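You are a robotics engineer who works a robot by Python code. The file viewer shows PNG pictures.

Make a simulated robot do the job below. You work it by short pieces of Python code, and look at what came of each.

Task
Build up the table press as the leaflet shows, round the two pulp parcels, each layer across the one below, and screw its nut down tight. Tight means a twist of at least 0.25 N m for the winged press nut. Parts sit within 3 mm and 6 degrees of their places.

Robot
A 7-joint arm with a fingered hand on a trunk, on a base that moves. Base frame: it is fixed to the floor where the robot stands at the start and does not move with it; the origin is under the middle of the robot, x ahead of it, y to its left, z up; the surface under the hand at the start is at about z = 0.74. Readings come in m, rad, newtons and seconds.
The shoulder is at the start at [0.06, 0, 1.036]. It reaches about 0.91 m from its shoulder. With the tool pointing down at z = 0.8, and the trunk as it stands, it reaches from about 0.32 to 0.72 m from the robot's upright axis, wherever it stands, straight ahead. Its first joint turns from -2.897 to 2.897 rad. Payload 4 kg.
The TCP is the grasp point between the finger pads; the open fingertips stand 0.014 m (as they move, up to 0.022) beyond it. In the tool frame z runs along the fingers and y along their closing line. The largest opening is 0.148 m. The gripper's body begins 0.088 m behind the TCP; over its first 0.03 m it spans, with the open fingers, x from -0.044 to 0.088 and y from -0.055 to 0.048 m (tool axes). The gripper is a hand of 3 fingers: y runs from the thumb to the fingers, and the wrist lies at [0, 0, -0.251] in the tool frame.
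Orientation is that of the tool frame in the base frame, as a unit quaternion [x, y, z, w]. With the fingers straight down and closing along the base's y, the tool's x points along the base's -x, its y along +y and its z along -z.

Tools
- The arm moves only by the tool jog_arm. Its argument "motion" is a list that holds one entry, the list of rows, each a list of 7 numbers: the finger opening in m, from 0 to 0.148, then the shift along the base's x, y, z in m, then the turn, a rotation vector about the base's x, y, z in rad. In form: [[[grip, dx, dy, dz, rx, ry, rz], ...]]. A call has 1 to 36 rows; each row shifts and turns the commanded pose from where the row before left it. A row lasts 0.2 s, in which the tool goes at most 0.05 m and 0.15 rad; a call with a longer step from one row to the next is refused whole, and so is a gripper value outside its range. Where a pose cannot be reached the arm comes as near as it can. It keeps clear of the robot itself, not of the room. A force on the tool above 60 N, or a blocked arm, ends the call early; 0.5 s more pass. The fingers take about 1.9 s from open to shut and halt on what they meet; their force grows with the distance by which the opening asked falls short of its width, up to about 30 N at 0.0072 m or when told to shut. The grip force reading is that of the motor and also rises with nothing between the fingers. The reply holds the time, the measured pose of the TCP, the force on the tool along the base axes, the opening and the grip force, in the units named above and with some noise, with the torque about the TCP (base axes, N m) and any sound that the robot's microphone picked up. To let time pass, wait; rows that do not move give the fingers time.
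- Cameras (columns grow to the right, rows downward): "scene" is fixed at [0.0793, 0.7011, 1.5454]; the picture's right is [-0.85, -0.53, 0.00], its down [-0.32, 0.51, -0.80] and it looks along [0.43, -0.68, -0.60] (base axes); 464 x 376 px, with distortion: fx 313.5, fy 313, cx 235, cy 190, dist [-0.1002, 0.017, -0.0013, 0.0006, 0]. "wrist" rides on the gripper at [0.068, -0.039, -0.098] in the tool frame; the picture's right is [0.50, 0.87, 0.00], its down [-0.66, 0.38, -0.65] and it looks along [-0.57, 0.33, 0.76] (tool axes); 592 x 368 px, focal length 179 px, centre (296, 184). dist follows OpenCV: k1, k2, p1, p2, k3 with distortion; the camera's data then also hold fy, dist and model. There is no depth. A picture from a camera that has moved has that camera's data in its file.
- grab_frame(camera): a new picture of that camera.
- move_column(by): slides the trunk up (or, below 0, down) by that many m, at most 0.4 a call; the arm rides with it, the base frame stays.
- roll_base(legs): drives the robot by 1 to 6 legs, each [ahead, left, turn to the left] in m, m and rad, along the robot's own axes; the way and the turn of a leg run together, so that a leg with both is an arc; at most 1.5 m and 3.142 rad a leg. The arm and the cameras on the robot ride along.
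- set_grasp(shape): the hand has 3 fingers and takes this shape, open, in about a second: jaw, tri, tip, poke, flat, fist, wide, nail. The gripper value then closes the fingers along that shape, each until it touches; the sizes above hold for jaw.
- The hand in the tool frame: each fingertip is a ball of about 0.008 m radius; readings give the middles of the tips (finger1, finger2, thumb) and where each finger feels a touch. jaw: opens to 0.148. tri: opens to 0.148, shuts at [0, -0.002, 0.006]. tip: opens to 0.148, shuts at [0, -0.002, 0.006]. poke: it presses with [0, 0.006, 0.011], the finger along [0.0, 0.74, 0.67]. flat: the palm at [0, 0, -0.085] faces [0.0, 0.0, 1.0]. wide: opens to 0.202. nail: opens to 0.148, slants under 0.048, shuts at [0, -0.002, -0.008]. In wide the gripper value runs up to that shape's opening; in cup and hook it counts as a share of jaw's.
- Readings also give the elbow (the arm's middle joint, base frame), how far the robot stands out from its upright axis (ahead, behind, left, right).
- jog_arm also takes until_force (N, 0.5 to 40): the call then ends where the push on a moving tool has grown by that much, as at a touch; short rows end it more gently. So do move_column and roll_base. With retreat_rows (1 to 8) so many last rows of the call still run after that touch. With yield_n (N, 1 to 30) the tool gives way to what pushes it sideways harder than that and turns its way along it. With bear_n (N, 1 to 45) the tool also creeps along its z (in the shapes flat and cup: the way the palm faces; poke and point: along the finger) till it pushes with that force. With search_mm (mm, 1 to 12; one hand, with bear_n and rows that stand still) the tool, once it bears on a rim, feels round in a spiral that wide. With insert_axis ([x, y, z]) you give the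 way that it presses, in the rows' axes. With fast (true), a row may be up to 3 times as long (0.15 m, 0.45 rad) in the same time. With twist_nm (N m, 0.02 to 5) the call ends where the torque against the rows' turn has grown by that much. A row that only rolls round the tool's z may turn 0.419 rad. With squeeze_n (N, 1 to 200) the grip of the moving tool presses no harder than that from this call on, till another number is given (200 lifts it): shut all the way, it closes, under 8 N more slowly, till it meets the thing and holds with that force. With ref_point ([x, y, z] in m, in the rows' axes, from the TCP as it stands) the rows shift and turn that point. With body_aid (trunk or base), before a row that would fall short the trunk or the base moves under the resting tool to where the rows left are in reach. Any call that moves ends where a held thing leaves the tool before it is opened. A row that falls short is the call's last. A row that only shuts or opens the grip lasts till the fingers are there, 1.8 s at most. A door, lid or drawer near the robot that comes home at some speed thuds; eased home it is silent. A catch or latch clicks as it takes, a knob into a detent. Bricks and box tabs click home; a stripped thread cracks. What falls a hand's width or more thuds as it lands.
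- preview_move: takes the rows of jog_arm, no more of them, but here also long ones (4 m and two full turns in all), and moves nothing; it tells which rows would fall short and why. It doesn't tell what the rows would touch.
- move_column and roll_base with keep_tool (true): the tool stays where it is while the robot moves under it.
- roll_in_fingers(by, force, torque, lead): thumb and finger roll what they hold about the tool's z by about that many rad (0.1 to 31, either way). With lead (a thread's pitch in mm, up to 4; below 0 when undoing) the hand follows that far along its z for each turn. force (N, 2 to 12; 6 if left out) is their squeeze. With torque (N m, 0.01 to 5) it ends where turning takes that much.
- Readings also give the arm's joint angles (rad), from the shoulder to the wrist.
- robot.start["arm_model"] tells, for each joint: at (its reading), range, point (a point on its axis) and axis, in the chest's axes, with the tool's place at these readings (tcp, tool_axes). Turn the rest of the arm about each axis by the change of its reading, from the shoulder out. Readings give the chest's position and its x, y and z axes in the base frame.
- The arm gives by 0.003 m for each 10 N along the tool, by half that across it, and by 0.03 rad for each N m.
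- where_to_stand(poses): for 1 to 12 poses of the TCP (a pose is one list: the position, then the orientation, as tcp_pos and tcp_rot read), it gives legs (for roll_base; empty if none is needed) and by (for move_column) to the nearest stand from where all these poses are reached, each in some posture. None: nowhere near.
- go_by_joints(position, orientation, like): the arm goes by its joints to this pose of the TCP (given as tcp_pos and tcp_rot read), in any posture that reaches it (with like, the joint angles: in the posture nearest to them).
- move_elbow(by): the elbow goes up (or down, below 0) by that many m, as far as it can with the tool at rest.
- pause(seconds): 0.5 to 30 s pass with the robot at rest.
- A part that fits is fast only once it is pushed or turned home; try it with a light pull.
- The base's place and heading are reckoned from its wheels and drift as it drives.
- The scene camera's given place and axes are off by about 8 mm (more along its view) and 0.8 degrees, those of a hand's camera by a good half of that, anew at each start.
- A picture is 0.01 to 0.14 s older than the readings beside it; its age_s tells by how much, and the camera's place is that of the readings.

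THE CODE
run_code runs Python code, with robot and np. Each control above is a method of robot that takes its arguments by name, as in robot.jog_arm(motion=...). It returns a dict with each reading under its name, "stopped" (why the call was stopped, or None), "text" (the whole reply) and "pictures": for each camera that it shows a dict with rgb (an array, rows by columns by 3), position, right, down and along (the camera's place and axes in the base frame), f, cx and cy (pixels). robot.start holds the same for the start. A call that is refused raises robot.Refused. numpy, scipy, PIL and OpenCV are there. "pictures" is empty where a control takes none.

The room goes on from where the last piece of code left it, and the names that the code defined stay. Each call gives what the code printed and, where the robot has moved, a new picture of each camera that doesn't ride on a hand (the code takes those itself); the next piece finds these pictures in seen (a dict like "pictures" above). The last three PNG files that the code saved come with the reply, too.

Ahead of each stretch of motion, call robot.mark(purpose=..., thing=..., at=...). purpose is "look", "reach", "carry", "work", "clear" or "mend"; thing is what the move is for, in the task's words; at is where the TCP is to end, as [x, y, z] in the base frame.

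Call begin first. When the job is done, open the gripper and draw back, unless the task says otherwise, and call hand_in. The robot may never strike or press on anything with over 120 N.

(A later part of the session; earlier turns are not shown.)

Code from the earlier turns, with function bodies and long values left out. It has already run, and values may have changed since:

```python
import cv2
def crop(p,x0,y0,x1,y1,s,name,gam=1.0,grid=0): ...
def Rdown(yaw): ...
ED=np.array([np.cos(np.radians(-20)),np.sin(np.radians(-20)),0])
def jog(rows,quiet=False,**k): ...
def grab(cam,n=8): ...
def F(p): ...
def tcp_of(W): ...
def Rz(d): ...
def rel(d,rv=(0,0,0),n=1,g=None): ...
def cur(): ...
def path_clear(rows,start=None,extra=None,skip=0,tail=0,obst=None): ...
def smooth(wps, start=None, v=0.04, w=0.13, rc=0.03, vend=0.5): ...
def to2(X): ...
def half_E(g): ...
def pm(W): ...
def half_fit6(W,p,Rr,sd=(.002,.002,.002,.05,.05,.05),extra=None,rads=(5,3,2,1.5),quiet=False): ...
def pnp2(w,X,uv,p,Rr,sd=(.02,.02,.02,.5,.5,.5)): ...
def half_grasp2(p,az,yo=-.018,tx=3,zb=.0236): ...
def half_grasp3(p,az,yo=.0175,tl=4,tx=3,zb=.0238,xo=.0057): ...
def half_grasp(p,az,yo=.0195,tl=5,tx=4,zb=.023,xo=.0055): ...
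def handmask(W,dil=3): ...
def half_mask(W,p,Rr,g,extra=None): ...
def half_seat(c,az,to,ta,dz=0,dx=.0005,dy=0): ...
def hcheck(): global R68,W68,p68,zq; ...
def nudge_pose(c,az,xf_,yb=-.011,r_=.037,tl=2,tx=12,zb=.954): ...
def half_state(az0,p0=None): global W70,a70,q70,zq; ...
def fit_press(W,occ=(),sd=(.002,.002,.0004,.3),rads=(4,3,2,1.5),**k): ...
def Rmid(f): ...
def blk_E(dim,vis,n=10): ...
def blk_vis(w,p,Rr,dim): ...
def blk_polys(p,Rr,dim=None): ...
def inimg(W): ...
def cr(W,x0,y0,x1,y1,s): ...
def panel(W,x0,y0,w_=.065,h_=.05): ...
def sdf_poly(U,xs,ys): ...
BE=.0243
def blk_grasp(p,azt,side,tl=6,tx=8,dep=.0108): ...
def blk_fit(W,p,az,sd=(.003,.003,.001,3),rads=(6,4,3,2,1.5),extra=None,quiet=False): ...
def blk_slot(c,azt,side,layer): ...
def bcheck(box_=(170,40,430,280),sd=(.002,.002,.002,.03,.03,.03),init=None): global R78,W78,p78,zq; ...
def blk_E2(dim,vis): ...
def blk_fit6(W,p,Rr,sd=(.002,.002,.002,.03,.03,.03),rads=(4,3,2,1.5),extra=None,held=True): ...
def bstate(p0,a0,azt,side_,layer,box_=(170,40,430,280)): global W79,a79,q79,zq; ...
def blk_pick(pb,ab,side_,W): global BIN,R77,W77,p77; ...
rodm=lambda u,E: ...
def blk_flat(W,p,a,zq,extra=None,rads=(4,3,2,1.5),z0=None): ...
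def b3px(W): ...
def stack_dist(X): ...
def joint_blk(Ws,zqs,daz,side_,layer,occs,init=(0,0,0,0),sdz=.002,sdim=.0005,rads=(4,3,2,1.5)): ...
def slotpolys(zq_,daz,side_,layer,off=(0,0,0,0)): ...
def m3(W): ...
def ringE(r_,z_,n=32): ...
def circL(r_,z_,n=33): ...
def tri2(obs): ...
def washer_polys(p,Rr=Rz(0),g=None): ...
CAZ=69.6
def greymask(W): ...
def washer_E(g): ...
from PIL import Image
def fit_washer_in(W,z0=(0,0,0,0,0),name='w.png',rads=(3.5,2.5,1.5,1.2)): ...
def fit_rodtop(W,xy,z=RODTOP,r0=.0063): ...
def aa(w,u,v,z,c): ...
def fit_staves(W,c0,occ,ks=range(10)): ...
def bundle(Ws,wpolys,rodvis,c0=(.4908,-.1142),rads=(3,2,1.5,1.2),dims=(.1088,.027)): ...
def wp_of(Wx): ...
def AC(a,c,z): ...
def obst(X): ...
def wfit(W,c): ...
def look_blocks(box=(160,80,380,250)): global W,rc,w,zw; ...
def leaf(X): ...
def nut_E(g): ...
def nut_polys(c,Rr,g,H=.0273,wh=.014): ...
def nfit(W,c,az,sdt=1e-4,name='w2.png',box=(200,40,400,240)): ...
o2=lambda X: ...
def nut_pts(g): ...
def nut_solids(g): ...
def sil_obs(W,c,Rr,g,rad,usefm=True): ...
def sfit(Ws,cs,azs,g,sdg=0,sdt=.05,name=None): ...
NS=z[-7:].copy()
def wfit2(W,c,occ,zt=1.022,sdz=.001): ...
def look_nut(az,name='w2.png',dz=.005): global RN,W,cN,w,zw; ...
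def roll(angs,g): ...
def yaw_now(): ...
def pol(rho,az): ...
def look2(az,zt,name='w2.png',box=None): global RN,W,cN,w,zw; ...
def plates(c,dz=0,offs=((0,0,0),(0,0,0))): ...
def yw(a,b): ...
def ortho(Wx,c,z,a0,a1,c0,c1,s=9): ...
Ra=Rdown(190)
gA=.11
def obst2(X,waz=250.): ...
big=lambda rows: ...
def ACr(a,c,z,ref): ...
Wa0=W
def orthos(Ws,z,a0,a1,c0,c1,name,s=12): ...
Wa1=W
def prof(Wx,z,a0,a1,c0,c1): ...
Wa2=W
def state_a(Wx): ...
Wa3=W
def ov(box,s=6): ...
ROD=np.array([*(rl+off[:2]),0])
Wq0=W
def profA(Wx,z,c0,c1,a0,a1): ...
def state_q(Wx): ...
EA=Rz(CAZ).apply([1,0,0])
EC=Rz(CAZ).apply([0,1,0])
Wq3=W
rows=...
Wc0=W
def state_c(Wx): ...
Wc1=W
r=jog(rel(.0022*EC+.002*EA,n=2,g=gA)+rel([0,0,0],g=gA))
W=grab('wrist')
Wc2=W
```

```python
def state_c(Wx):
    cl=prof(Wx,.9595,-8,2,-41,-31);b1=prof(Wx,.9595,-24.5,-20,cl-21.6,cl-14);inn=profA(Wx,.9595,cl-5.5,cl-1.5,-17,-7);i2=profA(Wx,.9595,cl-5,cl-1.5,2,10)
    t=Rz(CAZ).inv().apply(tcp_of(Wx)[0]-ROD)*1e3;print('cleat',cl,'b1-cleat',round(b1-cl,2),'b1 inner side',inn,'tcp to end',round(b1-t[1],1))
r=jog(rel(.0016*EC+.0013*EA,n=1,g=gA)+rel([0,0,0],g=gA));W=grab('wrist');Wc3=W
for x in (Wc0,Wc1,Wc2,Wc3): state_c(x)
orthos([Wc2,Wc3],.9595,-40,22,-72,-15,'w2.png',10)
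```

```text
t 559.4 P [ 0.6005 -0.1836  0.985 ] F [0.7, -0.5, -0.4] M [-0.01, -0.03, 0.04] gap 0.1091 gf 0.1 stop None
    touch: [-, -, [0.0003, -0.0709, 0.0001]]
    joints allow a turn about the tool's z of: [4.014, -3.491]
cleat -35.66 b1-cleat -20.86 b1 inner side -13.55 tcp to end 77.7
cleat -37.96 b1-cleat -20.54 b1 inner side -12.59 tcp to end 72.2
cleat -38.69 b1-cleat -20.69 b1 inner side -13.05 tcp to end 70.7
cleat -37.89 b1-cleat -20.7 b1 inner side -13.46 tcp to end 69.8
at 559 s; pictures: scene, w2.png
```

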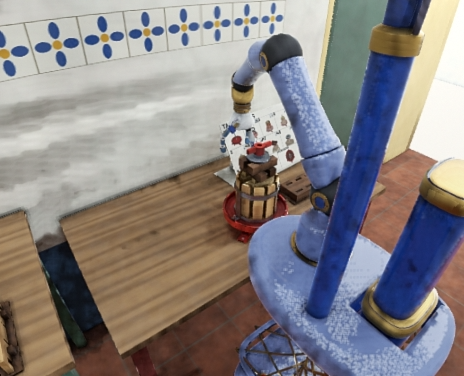

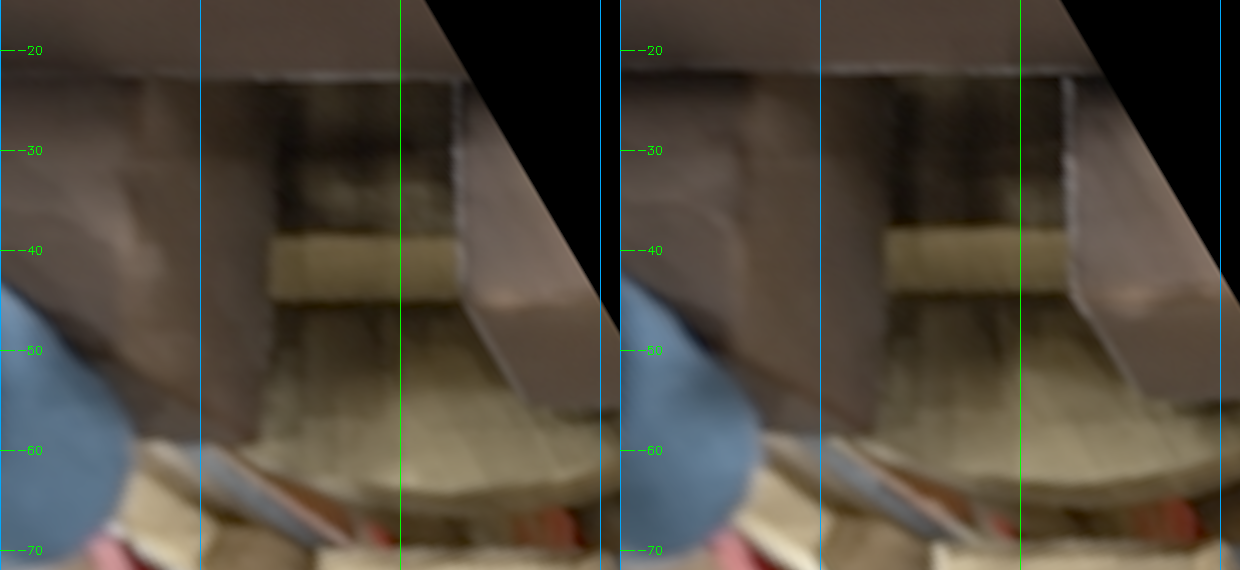

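```python
r=jog(rel(.0022*EC+.002*EA,n=2,g=gA)+rel([0,0,0],g=gA));W=grab('wrist');Wc4=W;state_c(W)
orthos([Wc3,Wc4],.9595,-40,22,-72,-15,'w2.png',10)
```

```text
t 560.3 P [ 0.5976 -0.1806  0.9859] F [1.5, -0.3, 0.3] M [0.02, 0.06, 0.03] gap 0.1098 gf 0.0 stop None
    touch: [-, -, [0.0002, -0.0721, 0.0001]]
    joints allow a turn about the tool's z of: [4.014, -3.491]
cleat -36.15 b1-cleat -16.25 b1 inner side -11.19 tcp to end 71.8
at 560 s; pictures: scene, w2.png
```

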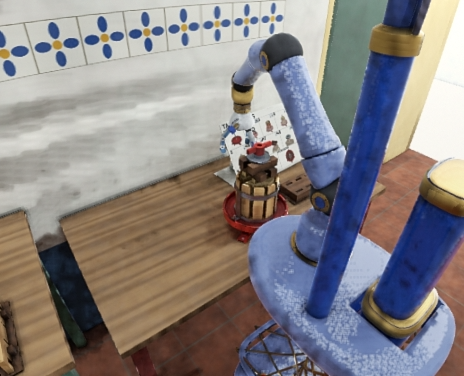

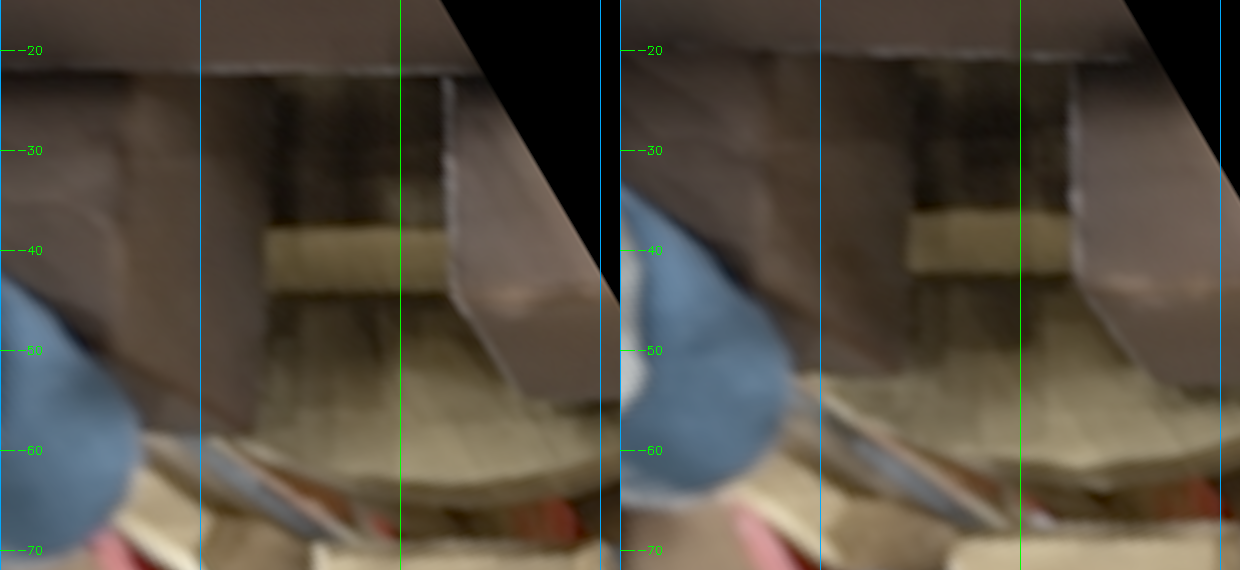

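```python
P0,R0=cur()
robot.mark(purpose="mend",thing="near upper block",at=list(map(float,AC(.135,.027,1.011))))
rows=smooth([(P0-.008*EC+[0,0,.004],R0,gA),(P0-.008*EC+[0,0,.06],Rdown(248),gA),(AC(-.028,-.11,1.092),Rdown(240),gA),(AC(-.034,-.05,1.112),Rdown(230),gA),(AC(-.038,-.002,1.118),Rdown(221),gA)],v=.035)
print(len(rows),path_clear(rows,obst=obst2).round(3))
r=jog(rows)
W=grab('wrist');w=F(W);Wl4=W
z,_=sfit([W],[np.array([*ROD[:2],1.0625])],[-110],NS,sdt=1e-4);z,_=sfit([W],[z[:3]],[z[3]],NS,sdt=1e-4);rl=z[:2].copy()
ov((205,0,395,170))
Image.fromarray(np.hstack([ortho(W,rl,z_,-65,65,-65,65,6) for z_ in(.9865,1.0133)])).save('w3.png')
```

```text
9 [0.005 0.009 0.016 0.022 0.022 0.028 0.034 0.03  0.025 0.025 0.023 0.026 0.03  0.034 0.037 0.043 0.047 0.051]
t 562.6 P [ 0.4764 -0.1515  1.1165] F [0.5, 0.4, -0.8] M [0.0, -0.03, -0.01] gap 0.1101 gf 0.0 stop None
    joints allow a turn about the tool's z of: [2.967, -3.142]
top [ 0.4889 -0.1144  1.0625] in tool [ 0.0321 -0.021   0.0564] bottom in tool [ 0.032  -0.0213  0.0852] az -108.7 tilt [-0.  0.] +- [0.01 0.01] n 140
top [ 0.4889 -0.1144  1.0625] in tool [ 0.0321 -0.021   0.0564] bottom in tool [ 0.032  -0.0213  0.0852] az -108.7 tilt [-0.  0.] +- [0.01 0.01] n 141
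at 563 s; pictures: scene, w.png, w2.png, w3.png
```

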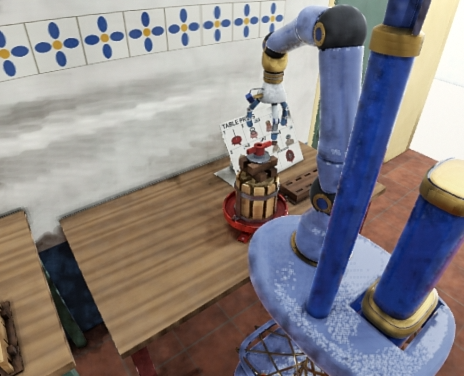

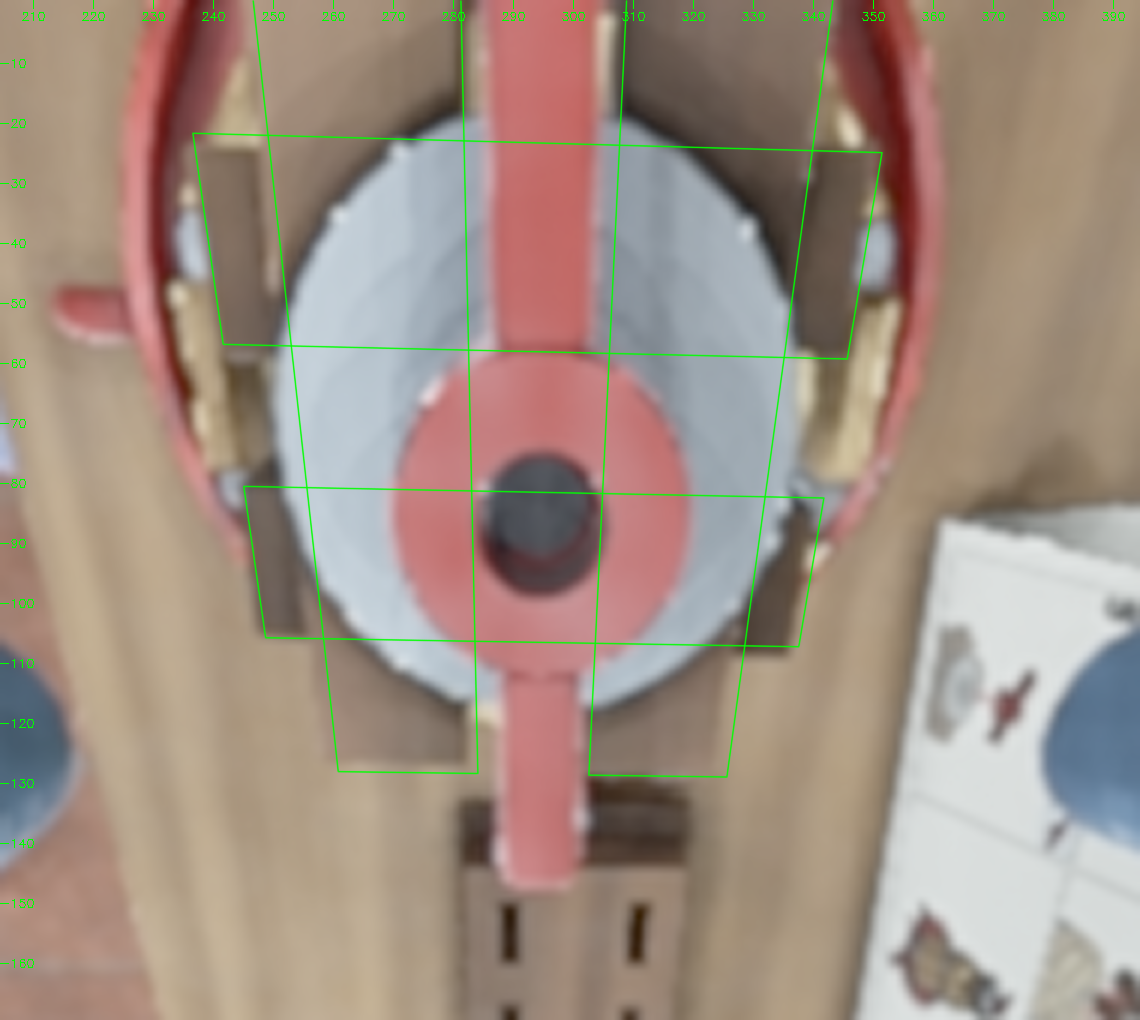

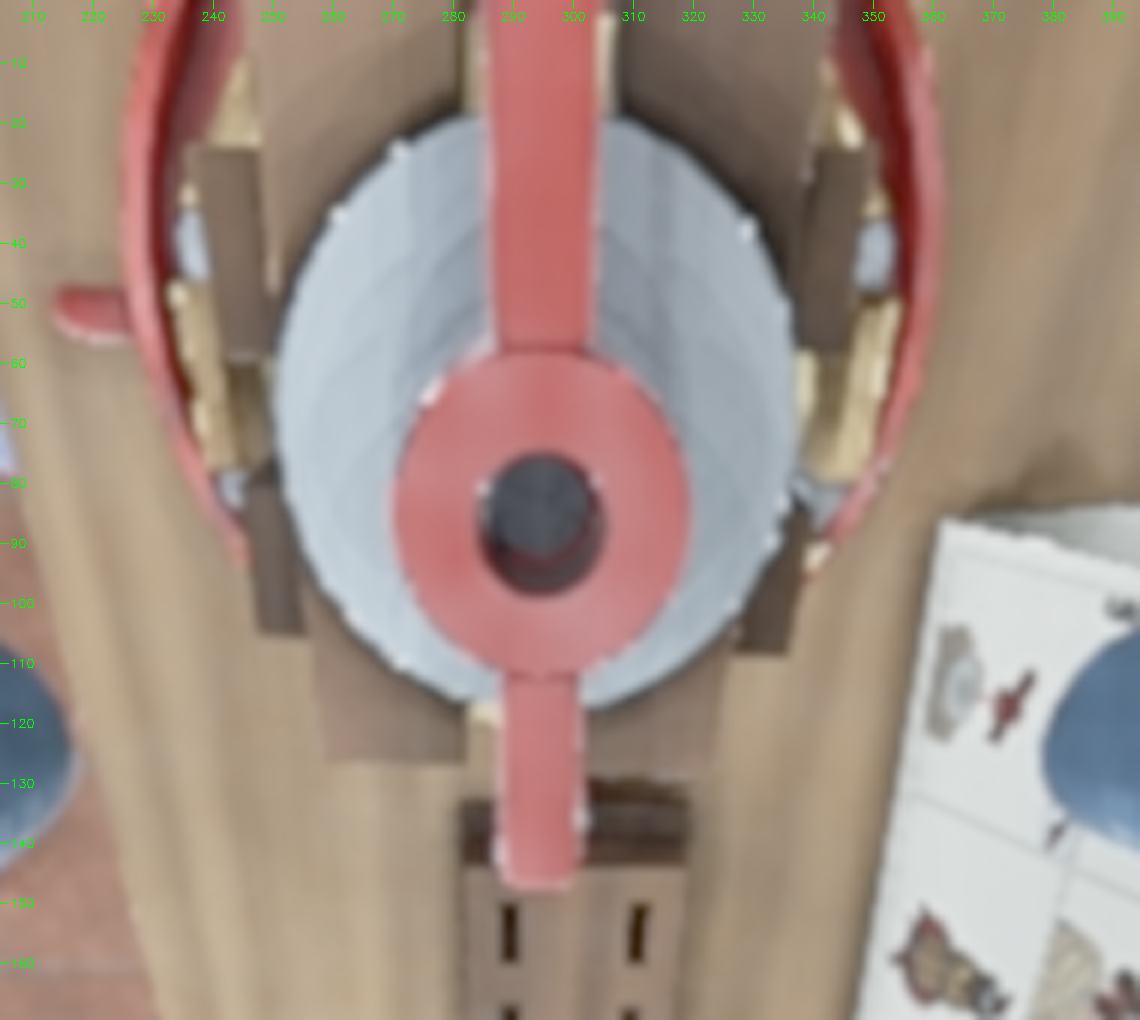

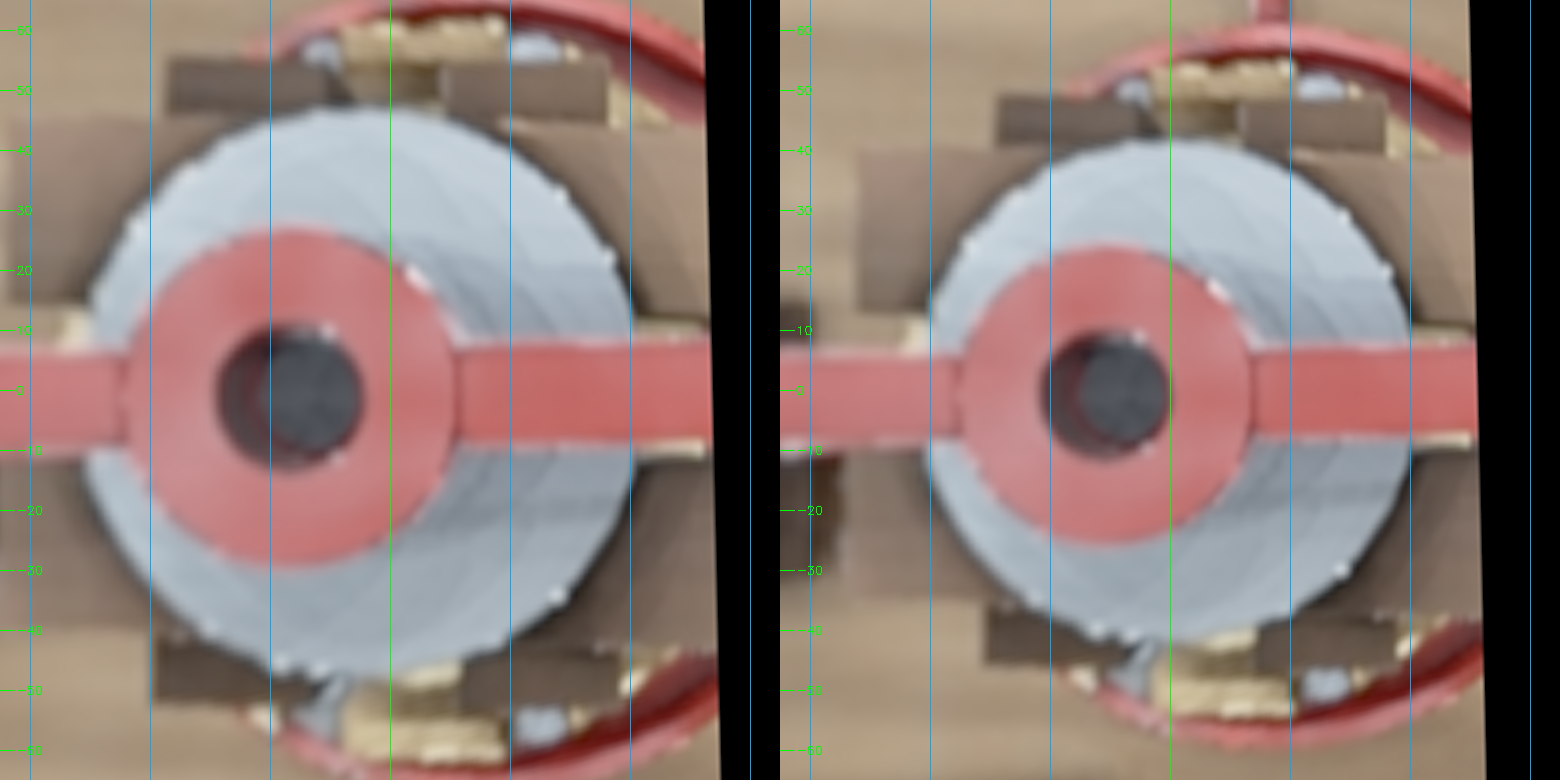

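```python
P_,R_=tcp_of(Wl4);P0,R0=cur();off=P0-P_;print(off,rl)
Rr_=Rdown(220);Pr=AC(.0565+.0733+.004,.031,1.011)
rows=smooth([(AC(.06,.018,1.112),Rr_,gA),(AC(.128,.03,1.09),Rr_,gA),(AC(.141,.031,1.05),Rr_,gA),(AC(.137,.031,1.025),Rr_,gA),(Pr,Rr_,gA)],v=.035,vend=.3)
print(len(rows),path_clear(rows,obst=obst2).round(3));print(robot.preview_move(motion=[rows])['text'].split('\n')[0])
r=jog(rows)
W=grab('wrist');w=F(W);Wr0=W;print(r['fingertips'],Rz(CAZ).inv().apply(tcp_of(W)[0]-ROD))
crop(W,210,130,390,300,6,'w.png',gam=.6,grid=20)
orthos([Wr0],1.0133,20,90,-45,50,'w2.png',9)
```

```text
[-0.0007 -0.0003 -0.0012] [ 0.4889 -0.1144]
10 [0.05  0.05  0.042 0.037 0.036 0.035 0.034 0.033 0.029 0.027 0.025 0.023 0.019 0.02  0.022 0.024 0.014 0.007 0.006 0.005]
every row is in reach
t 565.2 P [0.5051 0.0184 1.0114] F [-0.2, 0.2, 0.3] M [0.01, 0.02, -0.01] gap 0.1099 gf 0.1 stop None
    joints allow a turn about the tool's z of: [2.443, -3.665]
[[0.053, 0.0314, 0.0057], [-0.0541, 0.0314, 0.0064], [-0.0001, -0.0629, 0.006]] [0.1326 0.03   1.0111]
at 565 s; pictures: scene, w.png, w2.png
```

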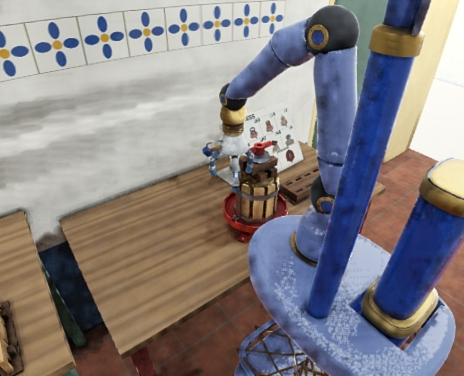

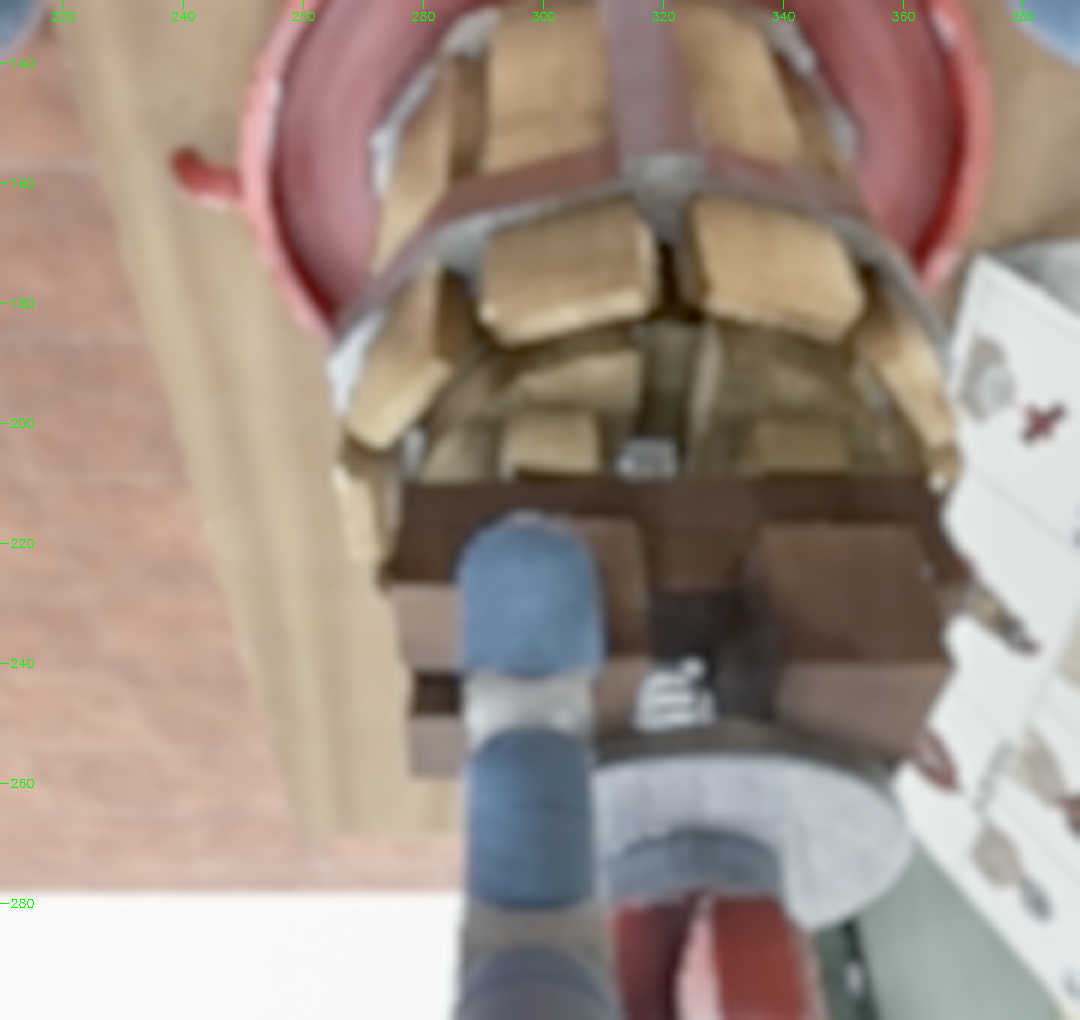

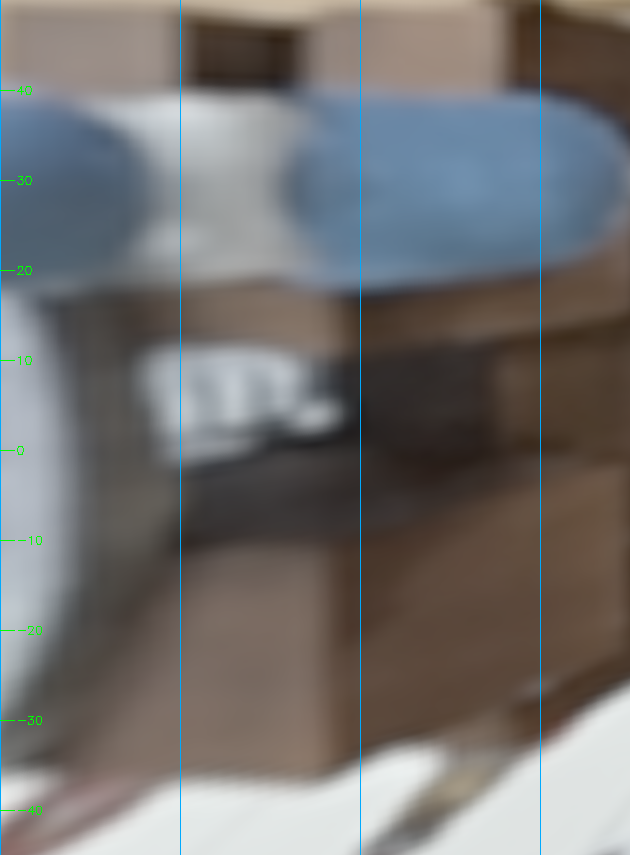

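```python
def state_r(Wx):
    b4=profA(Wx,1.0133,-24,-13,52,61);b3=profA(Wx,1.0133,12.3,14.5,b4-6,b4+4);t=Rz(CAZ).inv().apply(tcp_of(Wx)[0]-ROD)*1e3
    i3=prof(Wx,1.0133,b4-9,b4-6,7,15);o4=prof(Wx,1.0133,b4-12,b4-4,-41,-32)
    print('b4',b4,'b3-b4',round(b3-b4,2),'tcp-b4',round(t[0]-b4,1),'b3 inner - b4 outer',round(i3-o4,1),'tcp across - b4 outer',round(t[1]-o4,1))
state_r(Wr0)
r=jog(rel(-.0015*EA,g=gA)+rel(-.0023*EA-.0022*EC,n=2,g=gA)+rel([0,0,0],g=gA));W=grab('wrist');Wr1=W;state_r(W)
orthos([Wr0,Wr1],1.0133,30,75,-45,45,'w2.png',10)
```

```text
b4 56.1 b3-b4 1.4 tcp-b4 76.5 b3 inner - b4 outer 48.2 tcp across - b4 outer 67.0
t 566.3 P [0.5069 0.016  1.0107] F [-0.8, 1.6, 1.1] M [-0.06, 0.02, -0.02] gap 0.1097 gf 0.1 stop None
    touch: [-, [-0.0648, 0.0372, -0.0045], -]
    joints allow a turn about the tool's z of: [2.443, -3.665]
b4 53.42 b3-b4 -3.78 tcp-b4 75.5 b3 inner - b4 outer 47.8 tcp across - b4 outer 65.5
at 566 s; pictures: scene, w2.png
```

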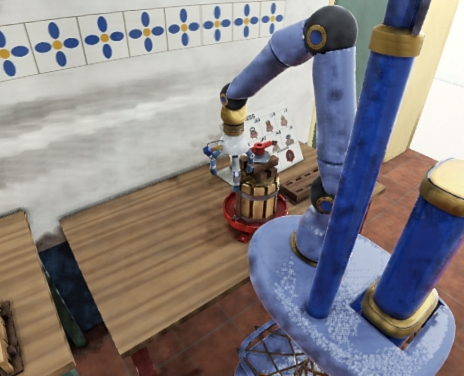

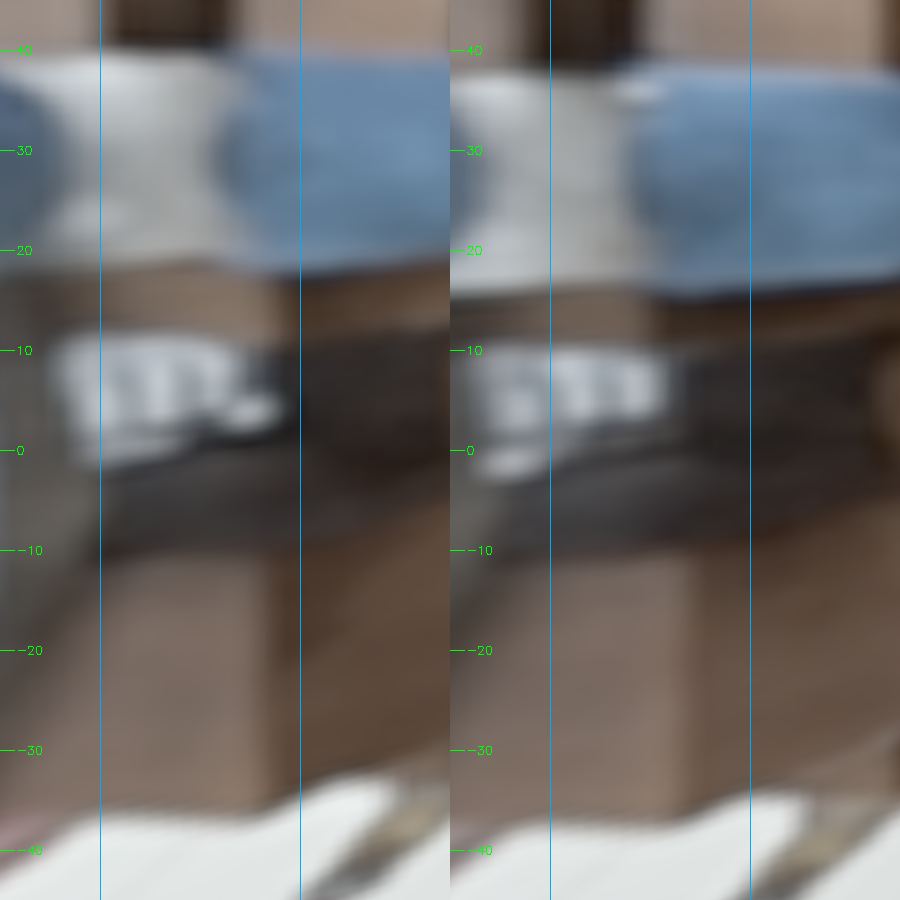

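```python
P0,R0=cur()
robot.mark(purpose="mend",thing="near upper block",at=list(map(float,AC(-.03,.045,1.115))))
rows=smooth([(P0+.008*EA+[0,0,.004],R0,gA),(P0+.008*EA+[0,0,.05],Rdown(219),gA),(AC(.10,.035,1.10),Rdown(213),gA),(AC(.03,.04,1.115),Rdown(203),gA),(AC(-.025,.042,1.115),Rdown(195),gA)],v=.035)
print(len(rows),path_clear(rows,obst=obst2).round(3))
r=jog(rows)
def overhead(az=-110,zt=1.0625):
    global W,w,rl
    W=grab('wrist');w=F(W)
    z,_=sfit([W],[np.array([*ROD[:2],zt])],[az],NS,sdt=1e-4);z,_=sfit([W],[z[:3]],[z[3]],NS,sdt=1e-4);rl=z[:2].copy();dz=z[2]-zt
    print('camera',Rz(CAZ).inv().apply(w['position']-[*rl,0]))
    ims=[]
    for z_,daz,ly in((.9865,-90,0),(1.0133,0,1)):
        s_=6;im=ortho(W,rl,z_,-65,65,-65,65,s_)
        for sd_ in(1,-1):
            a,c=((sd_*BE*1e3,0) if ly==0 else (0,sd_*BE*1e3));ha,hc=((13.5,54.3) if ly==0 else (54.3,13.5))
            cv2.rectangle(im,(int((a-ha+65)*s_),int((65-c-hc)*s_)),(int((a+ha+65)*s_),int((65-c+hc)*s_)),(0,255,0),1)
        ims.append(im)
    Image.fromarray(np.hstack(ims)).save('w3.png');return z
overhead();Wl5=W
```

```text
9 [0.005 0.009 0.015 0.02  0.019 0.019 0.025 0.034 0.036 0.038 0.041 0.037 0.037 0.039 0.037 0.037 0.037 0.037]
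t 568.7 P [ 0.4411 -0.1265  1.1136] F [0.6, 0.4, -0.3] M [0.02, -0.05, 0.02] gap 0.1104 gf 0.1 stop None
    joints allow a turn about the tool's z of: [2.269, -3.491]
top [ 0.4892 -0.1152  1.0611] in tool [0.0484 0.0021 0.052 ] bottom in tool [0.0484 0.0022 0.0808] az -109.3 tilt [-0.  0.] +- [0.01 0.01] n 121
top [ 0.4892 -0.1152  1.0611] in tool [0.0484 0.0021 0.0521] bottom in tool [0.0484 0.0023 0.0809] az -109.3 tilt [-0.  0.] +- [0.01 0.01] n 121
camera [0.0387 0.0121 1.2073]
at 569 s; pictures: scene, w3.png
```

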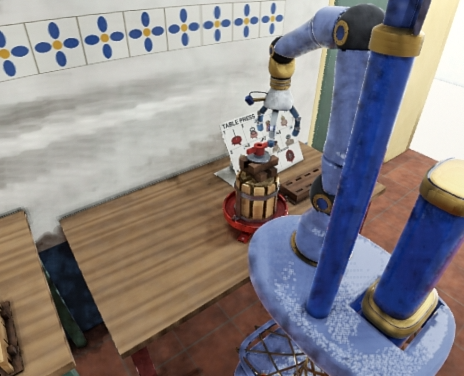

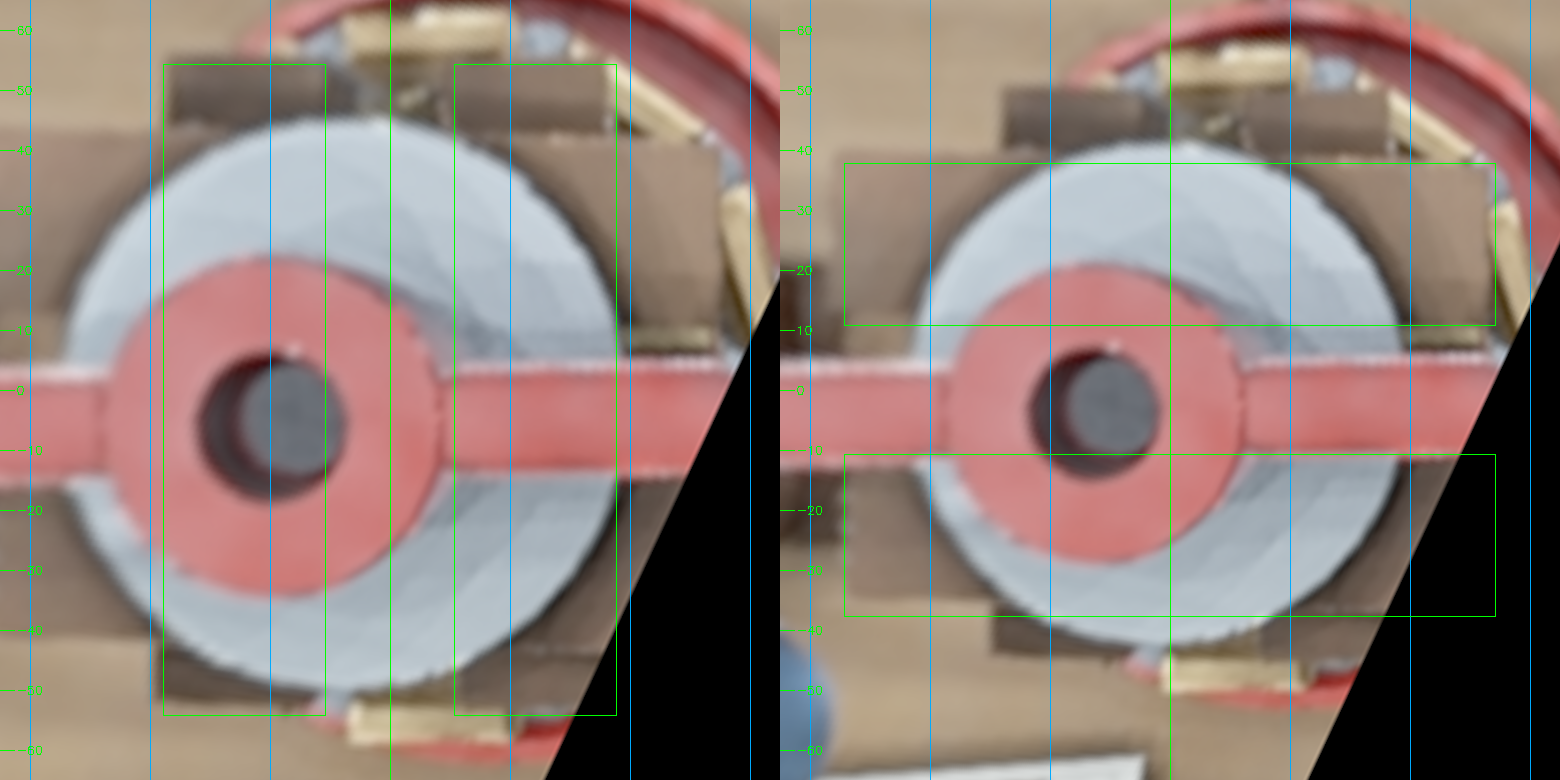

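```python
def state_a(Wx):
    cl=prof(Wx,.9595,-8,-3,31,39);b1=prof(Wx,.9595,-18.5,-14,cl+15,cl+24);b2=prof(Wx,.9595,11,18,cl+18,cl+21.5);t=Rz(CAZ).inv().apply(tcp_of(Wx)[0]-ROD)*1e3
    print('cleat',cl,'b1-cleat',round(b1-cl,2),'b2-cleat',round(b2-cl,2),'tcp-end',round(t[1]-b1,1),'tcp-cleat',round(t[1]-cl,1),'z',round(t[2],1));return b1-cl,t[1]-cl
for x in (Wa0,Wa1,Wa2,Wa3): state_a(x)
P_,R_=tcp_of(Wl5);P0,R0=cur();off=P0-P_
Pa=ACr(-.0235,.056+.074+.004,.9845,rl)+off*[1,1,0]
robot.mark(purpose="mend",thing="lower block",at=list(map(float,Pa)))
rows=smooth([(ACr(-.024,.105,1.097,rl),Rdown(191),gA),([*(Pa[:2]-.006*ED[:2]),1.045],Ra,gA),(Pa+[0,0,.018]-.002*ED,Ra,gA),(Pa,Ra,gA)],v=.035,vend=.3)
print(path_clear(rows,obst=obst2).round(3))
r=jog(rows);W=grab('wrist');Wb0=W;sa=state_a(W)
orthos([Wb0],.9595,-35,25,10,75,'w.png',10)
```

```text
cleat 36.01 b1-cleat 21.32 b2-cleat 21.29 tcp-end 79.2 tcp-cleat 100.5 z 983.9
cleat 35.74 b1-cleat 21.56 b2-cleat 21.02 tcp-end 76.0 tcp-cleat 97.5 z 984.4
cleat 34.69 b1-cleat 21.42 b2-cleat 21.36 tcp-end 72.9 tcp-cleat 94.3 z 985.4
cleat 35.52 b1-cleat 15.84 b2-cleat 20.13 tcp-end 74.1 tcp-cleat 90.0 z 984.0
[0.034 0.031 0.028 0.026 0.025 0.029 0.03  0.035 0.034 0.033 0.028 0.024 0.012 0.005 0.005 0.004]
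t 570.7 P [ 0.3531 -0.0895  0.9853] F [0.4, -0.5, 0.1] M [0.01, 0.01, 0.0] gap 0.1104 gf 0.0 stop None
    joints allow a turn about the tool's z of: [2.269, -4.887]
cleat 37.17 b1-cleat 20.4 b2-cleat 20.45 tcp-end 79.3 tcp-cleat 99.7 z 984.6
at 571 s; pictures: scene, w.png
```

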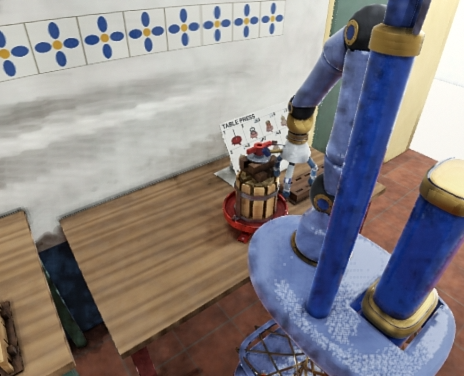

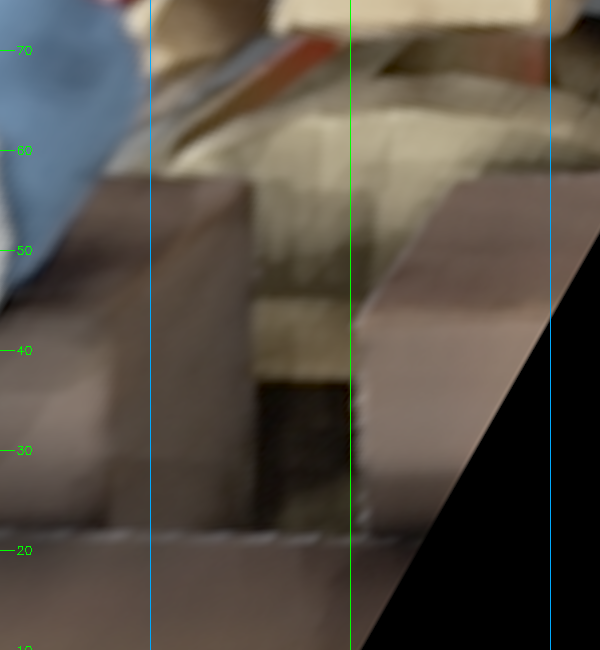

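```python
r=jog(rel(-.004*EC,n=2,g=gA)+rel(-.003*EC,n=3,g=gA)+rel([0,0,0],g=gA));W=grab('wrist');Wb1=W;sa=state_a(W)
orthos([Wb0,Wb1],.9595,-35,25,10,75,'w.png',10)
```

```text
t 572.0 P [ 0.36   -0.0919  0.9849] F [-1.1, 0.4, -1.1] M [0.02, 0.01, 0.03] gap 0.1103 gf 0.1 stop None
    touch: [[0.0627, 0.0359, -0.0006], -, -]
    joints allow a turn about the tool's z of: [2.269, -3.665]
cleat 36.11 b1-cleat 20.6 b2-cleat 20.18 tcp-end 72.3 tcp-cleat 92.9 z 986.6
at 572 s; pictures: scene, w.png
```

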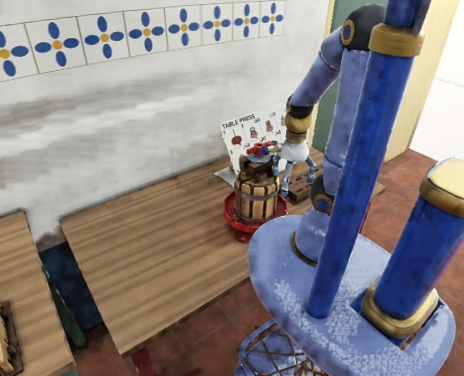

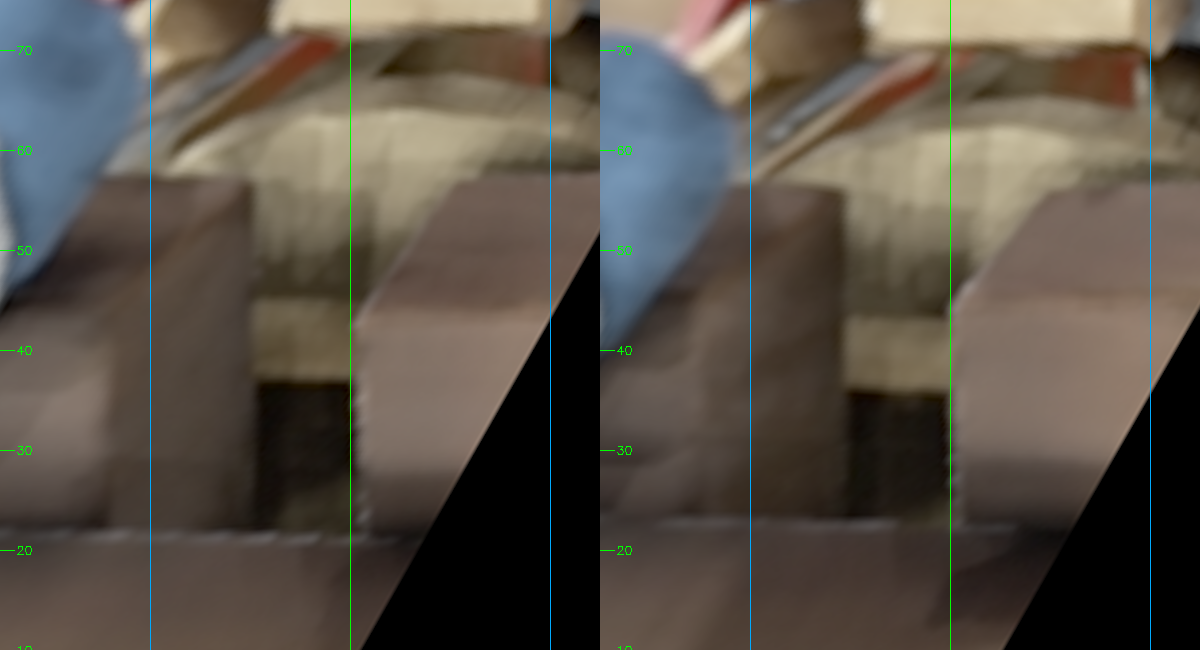

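```python
r=jog(rel(-.001*EC,n=1,g=gA)+rel([0,0,0],g=gA));W=grab('wrist');Wb2=W;sa=state_a(W)
orthos([Wb1,Wb2],.9595,-35,25,10,75,'w.png',10)
```

```text
t 572.9 P [ 0.3616 -0.0914  0.9848] F [-1.5, 1.2, -0.2] M [-0.04, 0.0, 0.0] gap 0.1092 gf 0.1 stop None
    touch: [[0.0634, 0.0368, -0.0009], -, -]
    joints allow a turn about the tool's z of: [2.269, -3.665]
cleat 36.38 b1-cleat 19.5 b2-cleat 21.31 tcp-end 72.5 tcp-cleat 92.0 z 985.3
at 573 s; pictures: scene, w.png
```

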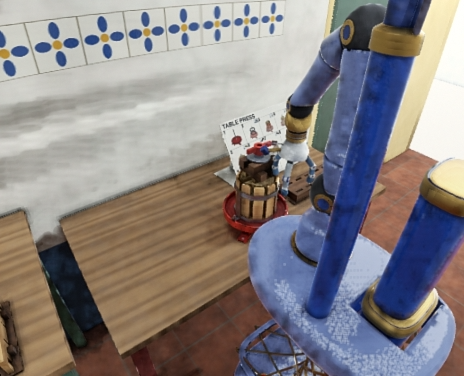

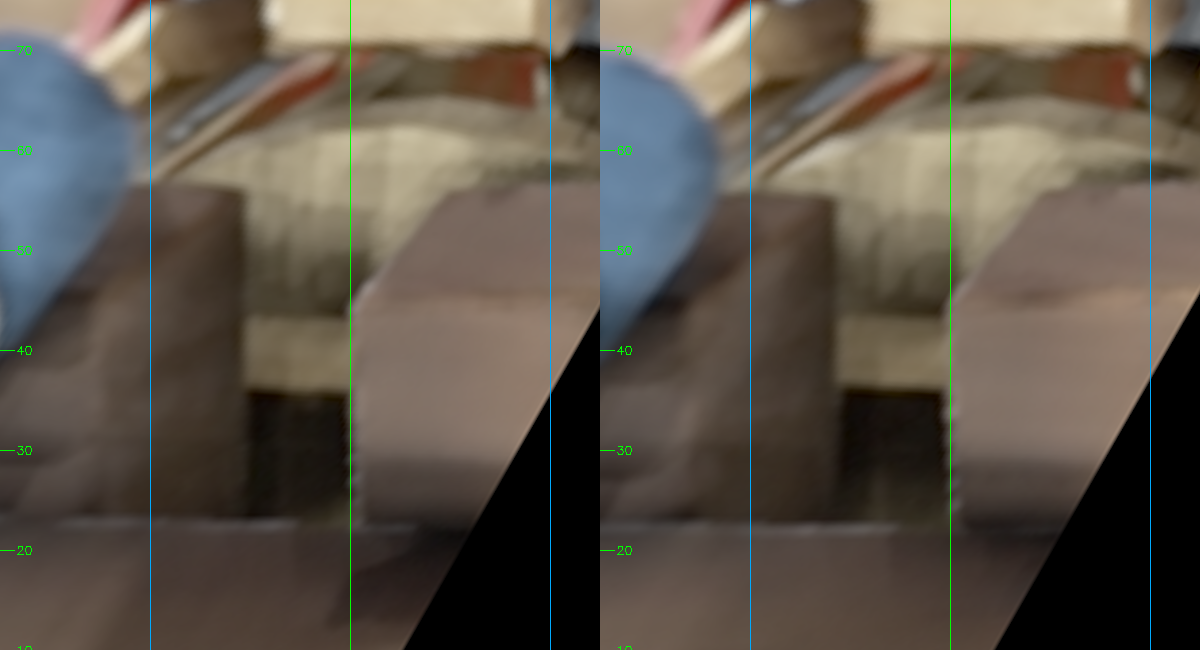

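```python
r=jog(rel(-.0009*EC,n=1,g=gA)+rel([0,0,0],g=gA));W=grab('wrist');Wb3=W;sa=state_a(W)
orthos([Wb2,Wb3],.9595,-35,25,10,75,'w.png',10)
```

```text
t 573.7 P [ 0.3614 -0.092   0.9851] F [-1.8, 0.7, 0.5] M [-0.02, -0.08, -0.02] gap 0.1103 gf 0.1 stop None
    touch: [[0.0639, 0.0376, -0.0007], -, -]
    joints allow a turn about the tool's z of: [2.269, -3.665]
cleat 35.25 b1-cleat 16.52 b2-cleat 20.38 tcp-end 73.7 tcp-cleat 90.3 z 985.1
at 574 s; pictures: scene, w.png
```

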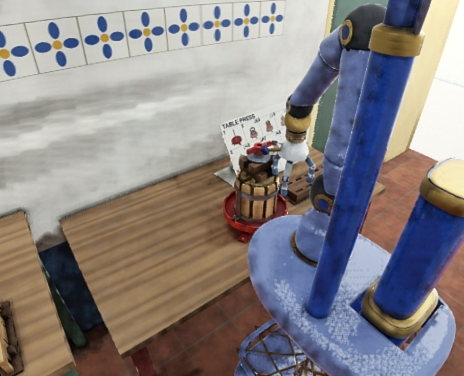

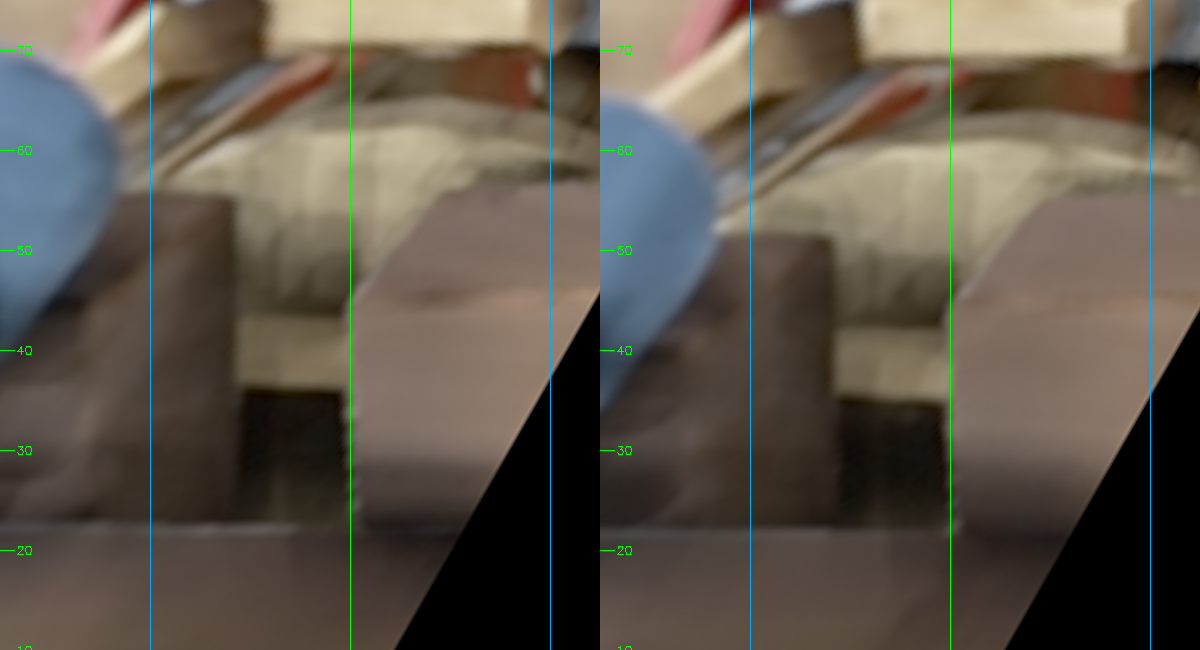

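```python
def line_c(Wx,z,a0,a1,c0,c1,n=6):
    As=np.linspace(a0,a1,n+1);cs=[prof(Wx,z,As[i],As[i+1],c0,c1) for i in range(n)];Am=(As[1:]+As[:-1])/2;k=np.polyfit(Am,cs,1);return 'yaw %.1f at %.0f: %.1f'%(np.degrees(np.arctan(k[0])),Am.mean(),np.mean(cs)),cs
for nm,x in(('Wa0',Wa0),('Wa3',Wa3),('Wb0',Wb0),('Wb2',Wb2),('Wb3',Wb3)): print(nm,'near cleat',line_c(x,.9595,-10,-2,32,39.5),'stave',line_c(x,.941,-11,10,62,70)[0])
for nm,x in(('Wc0',Wc0),('Wc3',Wc3),('Wc4',Wc4)): print(nm,'far cleat',line_c(x,.9595,-10,4,-40.5,-32),'stave',line_c(x,.941,-10,12,-69,-62)[0])
Image.fromarray(np.hstack([ortho(x,ROD[:2],.9436,-80,-30,-45,45,9) for x in(Wq0,Wq3)]+[ortho(Wr0,ROD[:2],.9436,30,80,-45,45,9)])).save('w.png')
```

```text
Wa0 near cleat ('yaw -5.1 at -6: 36.1', [36.27, 36.36, 36.13, 36.03, 35.86, 35.76]) stave yaw 0.4 at -0: 66.4
Wa3 near cleat ('yaw -4.3 at -6: 35.6', [35.79, 35.77, 35.65, 35.5, 35.37, 35.36]) stave yaw -0.1 at -0: 66.2
Wb0 near cleat ('yaw -2.2 at -6: 37.2', [37.43, 37.2, 37.25, 37.15, 37.13, 37.14]) stave yaw 2.8 at -0: 67.6
Wb2 near cleat ('yaw -2.2 at -6: 36.4', [36.59, 36.47, 36.39, 36.39, 36.35, 36.3]) stave yaw 0.5 at -0: 67.2
Wb3 near cleat ('yaw -3.9 at -6: 35.4', [35.67, 35.52, 35.3, 35.18, 35.22, 35.24]) stave yaw 0.1 at -0: 66.1
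Wc0 far cleat ('yaw -1.0 at -3: -35.7', [-35.52, -35.59, -35.68, -35.71, -35.67, -35.76]) stave yaw -6.0 at 1: -65.0
Wc3 far cleat ('yaw -0.7 at -3: -37.9', [-37.91, -37.87, -37.86, -37.79, -37.97, -38.06]) stave yaw 0.5 at 1: -67.7
Wc4 far cleat ('yaw -0.5 at -3: -36.2', [-36.32, -36.1, -36.12, -36.16, -36.18, -36.4]) stave yaw -0.1 at 1: -66.3
at 574 s; pictures: w.png
```

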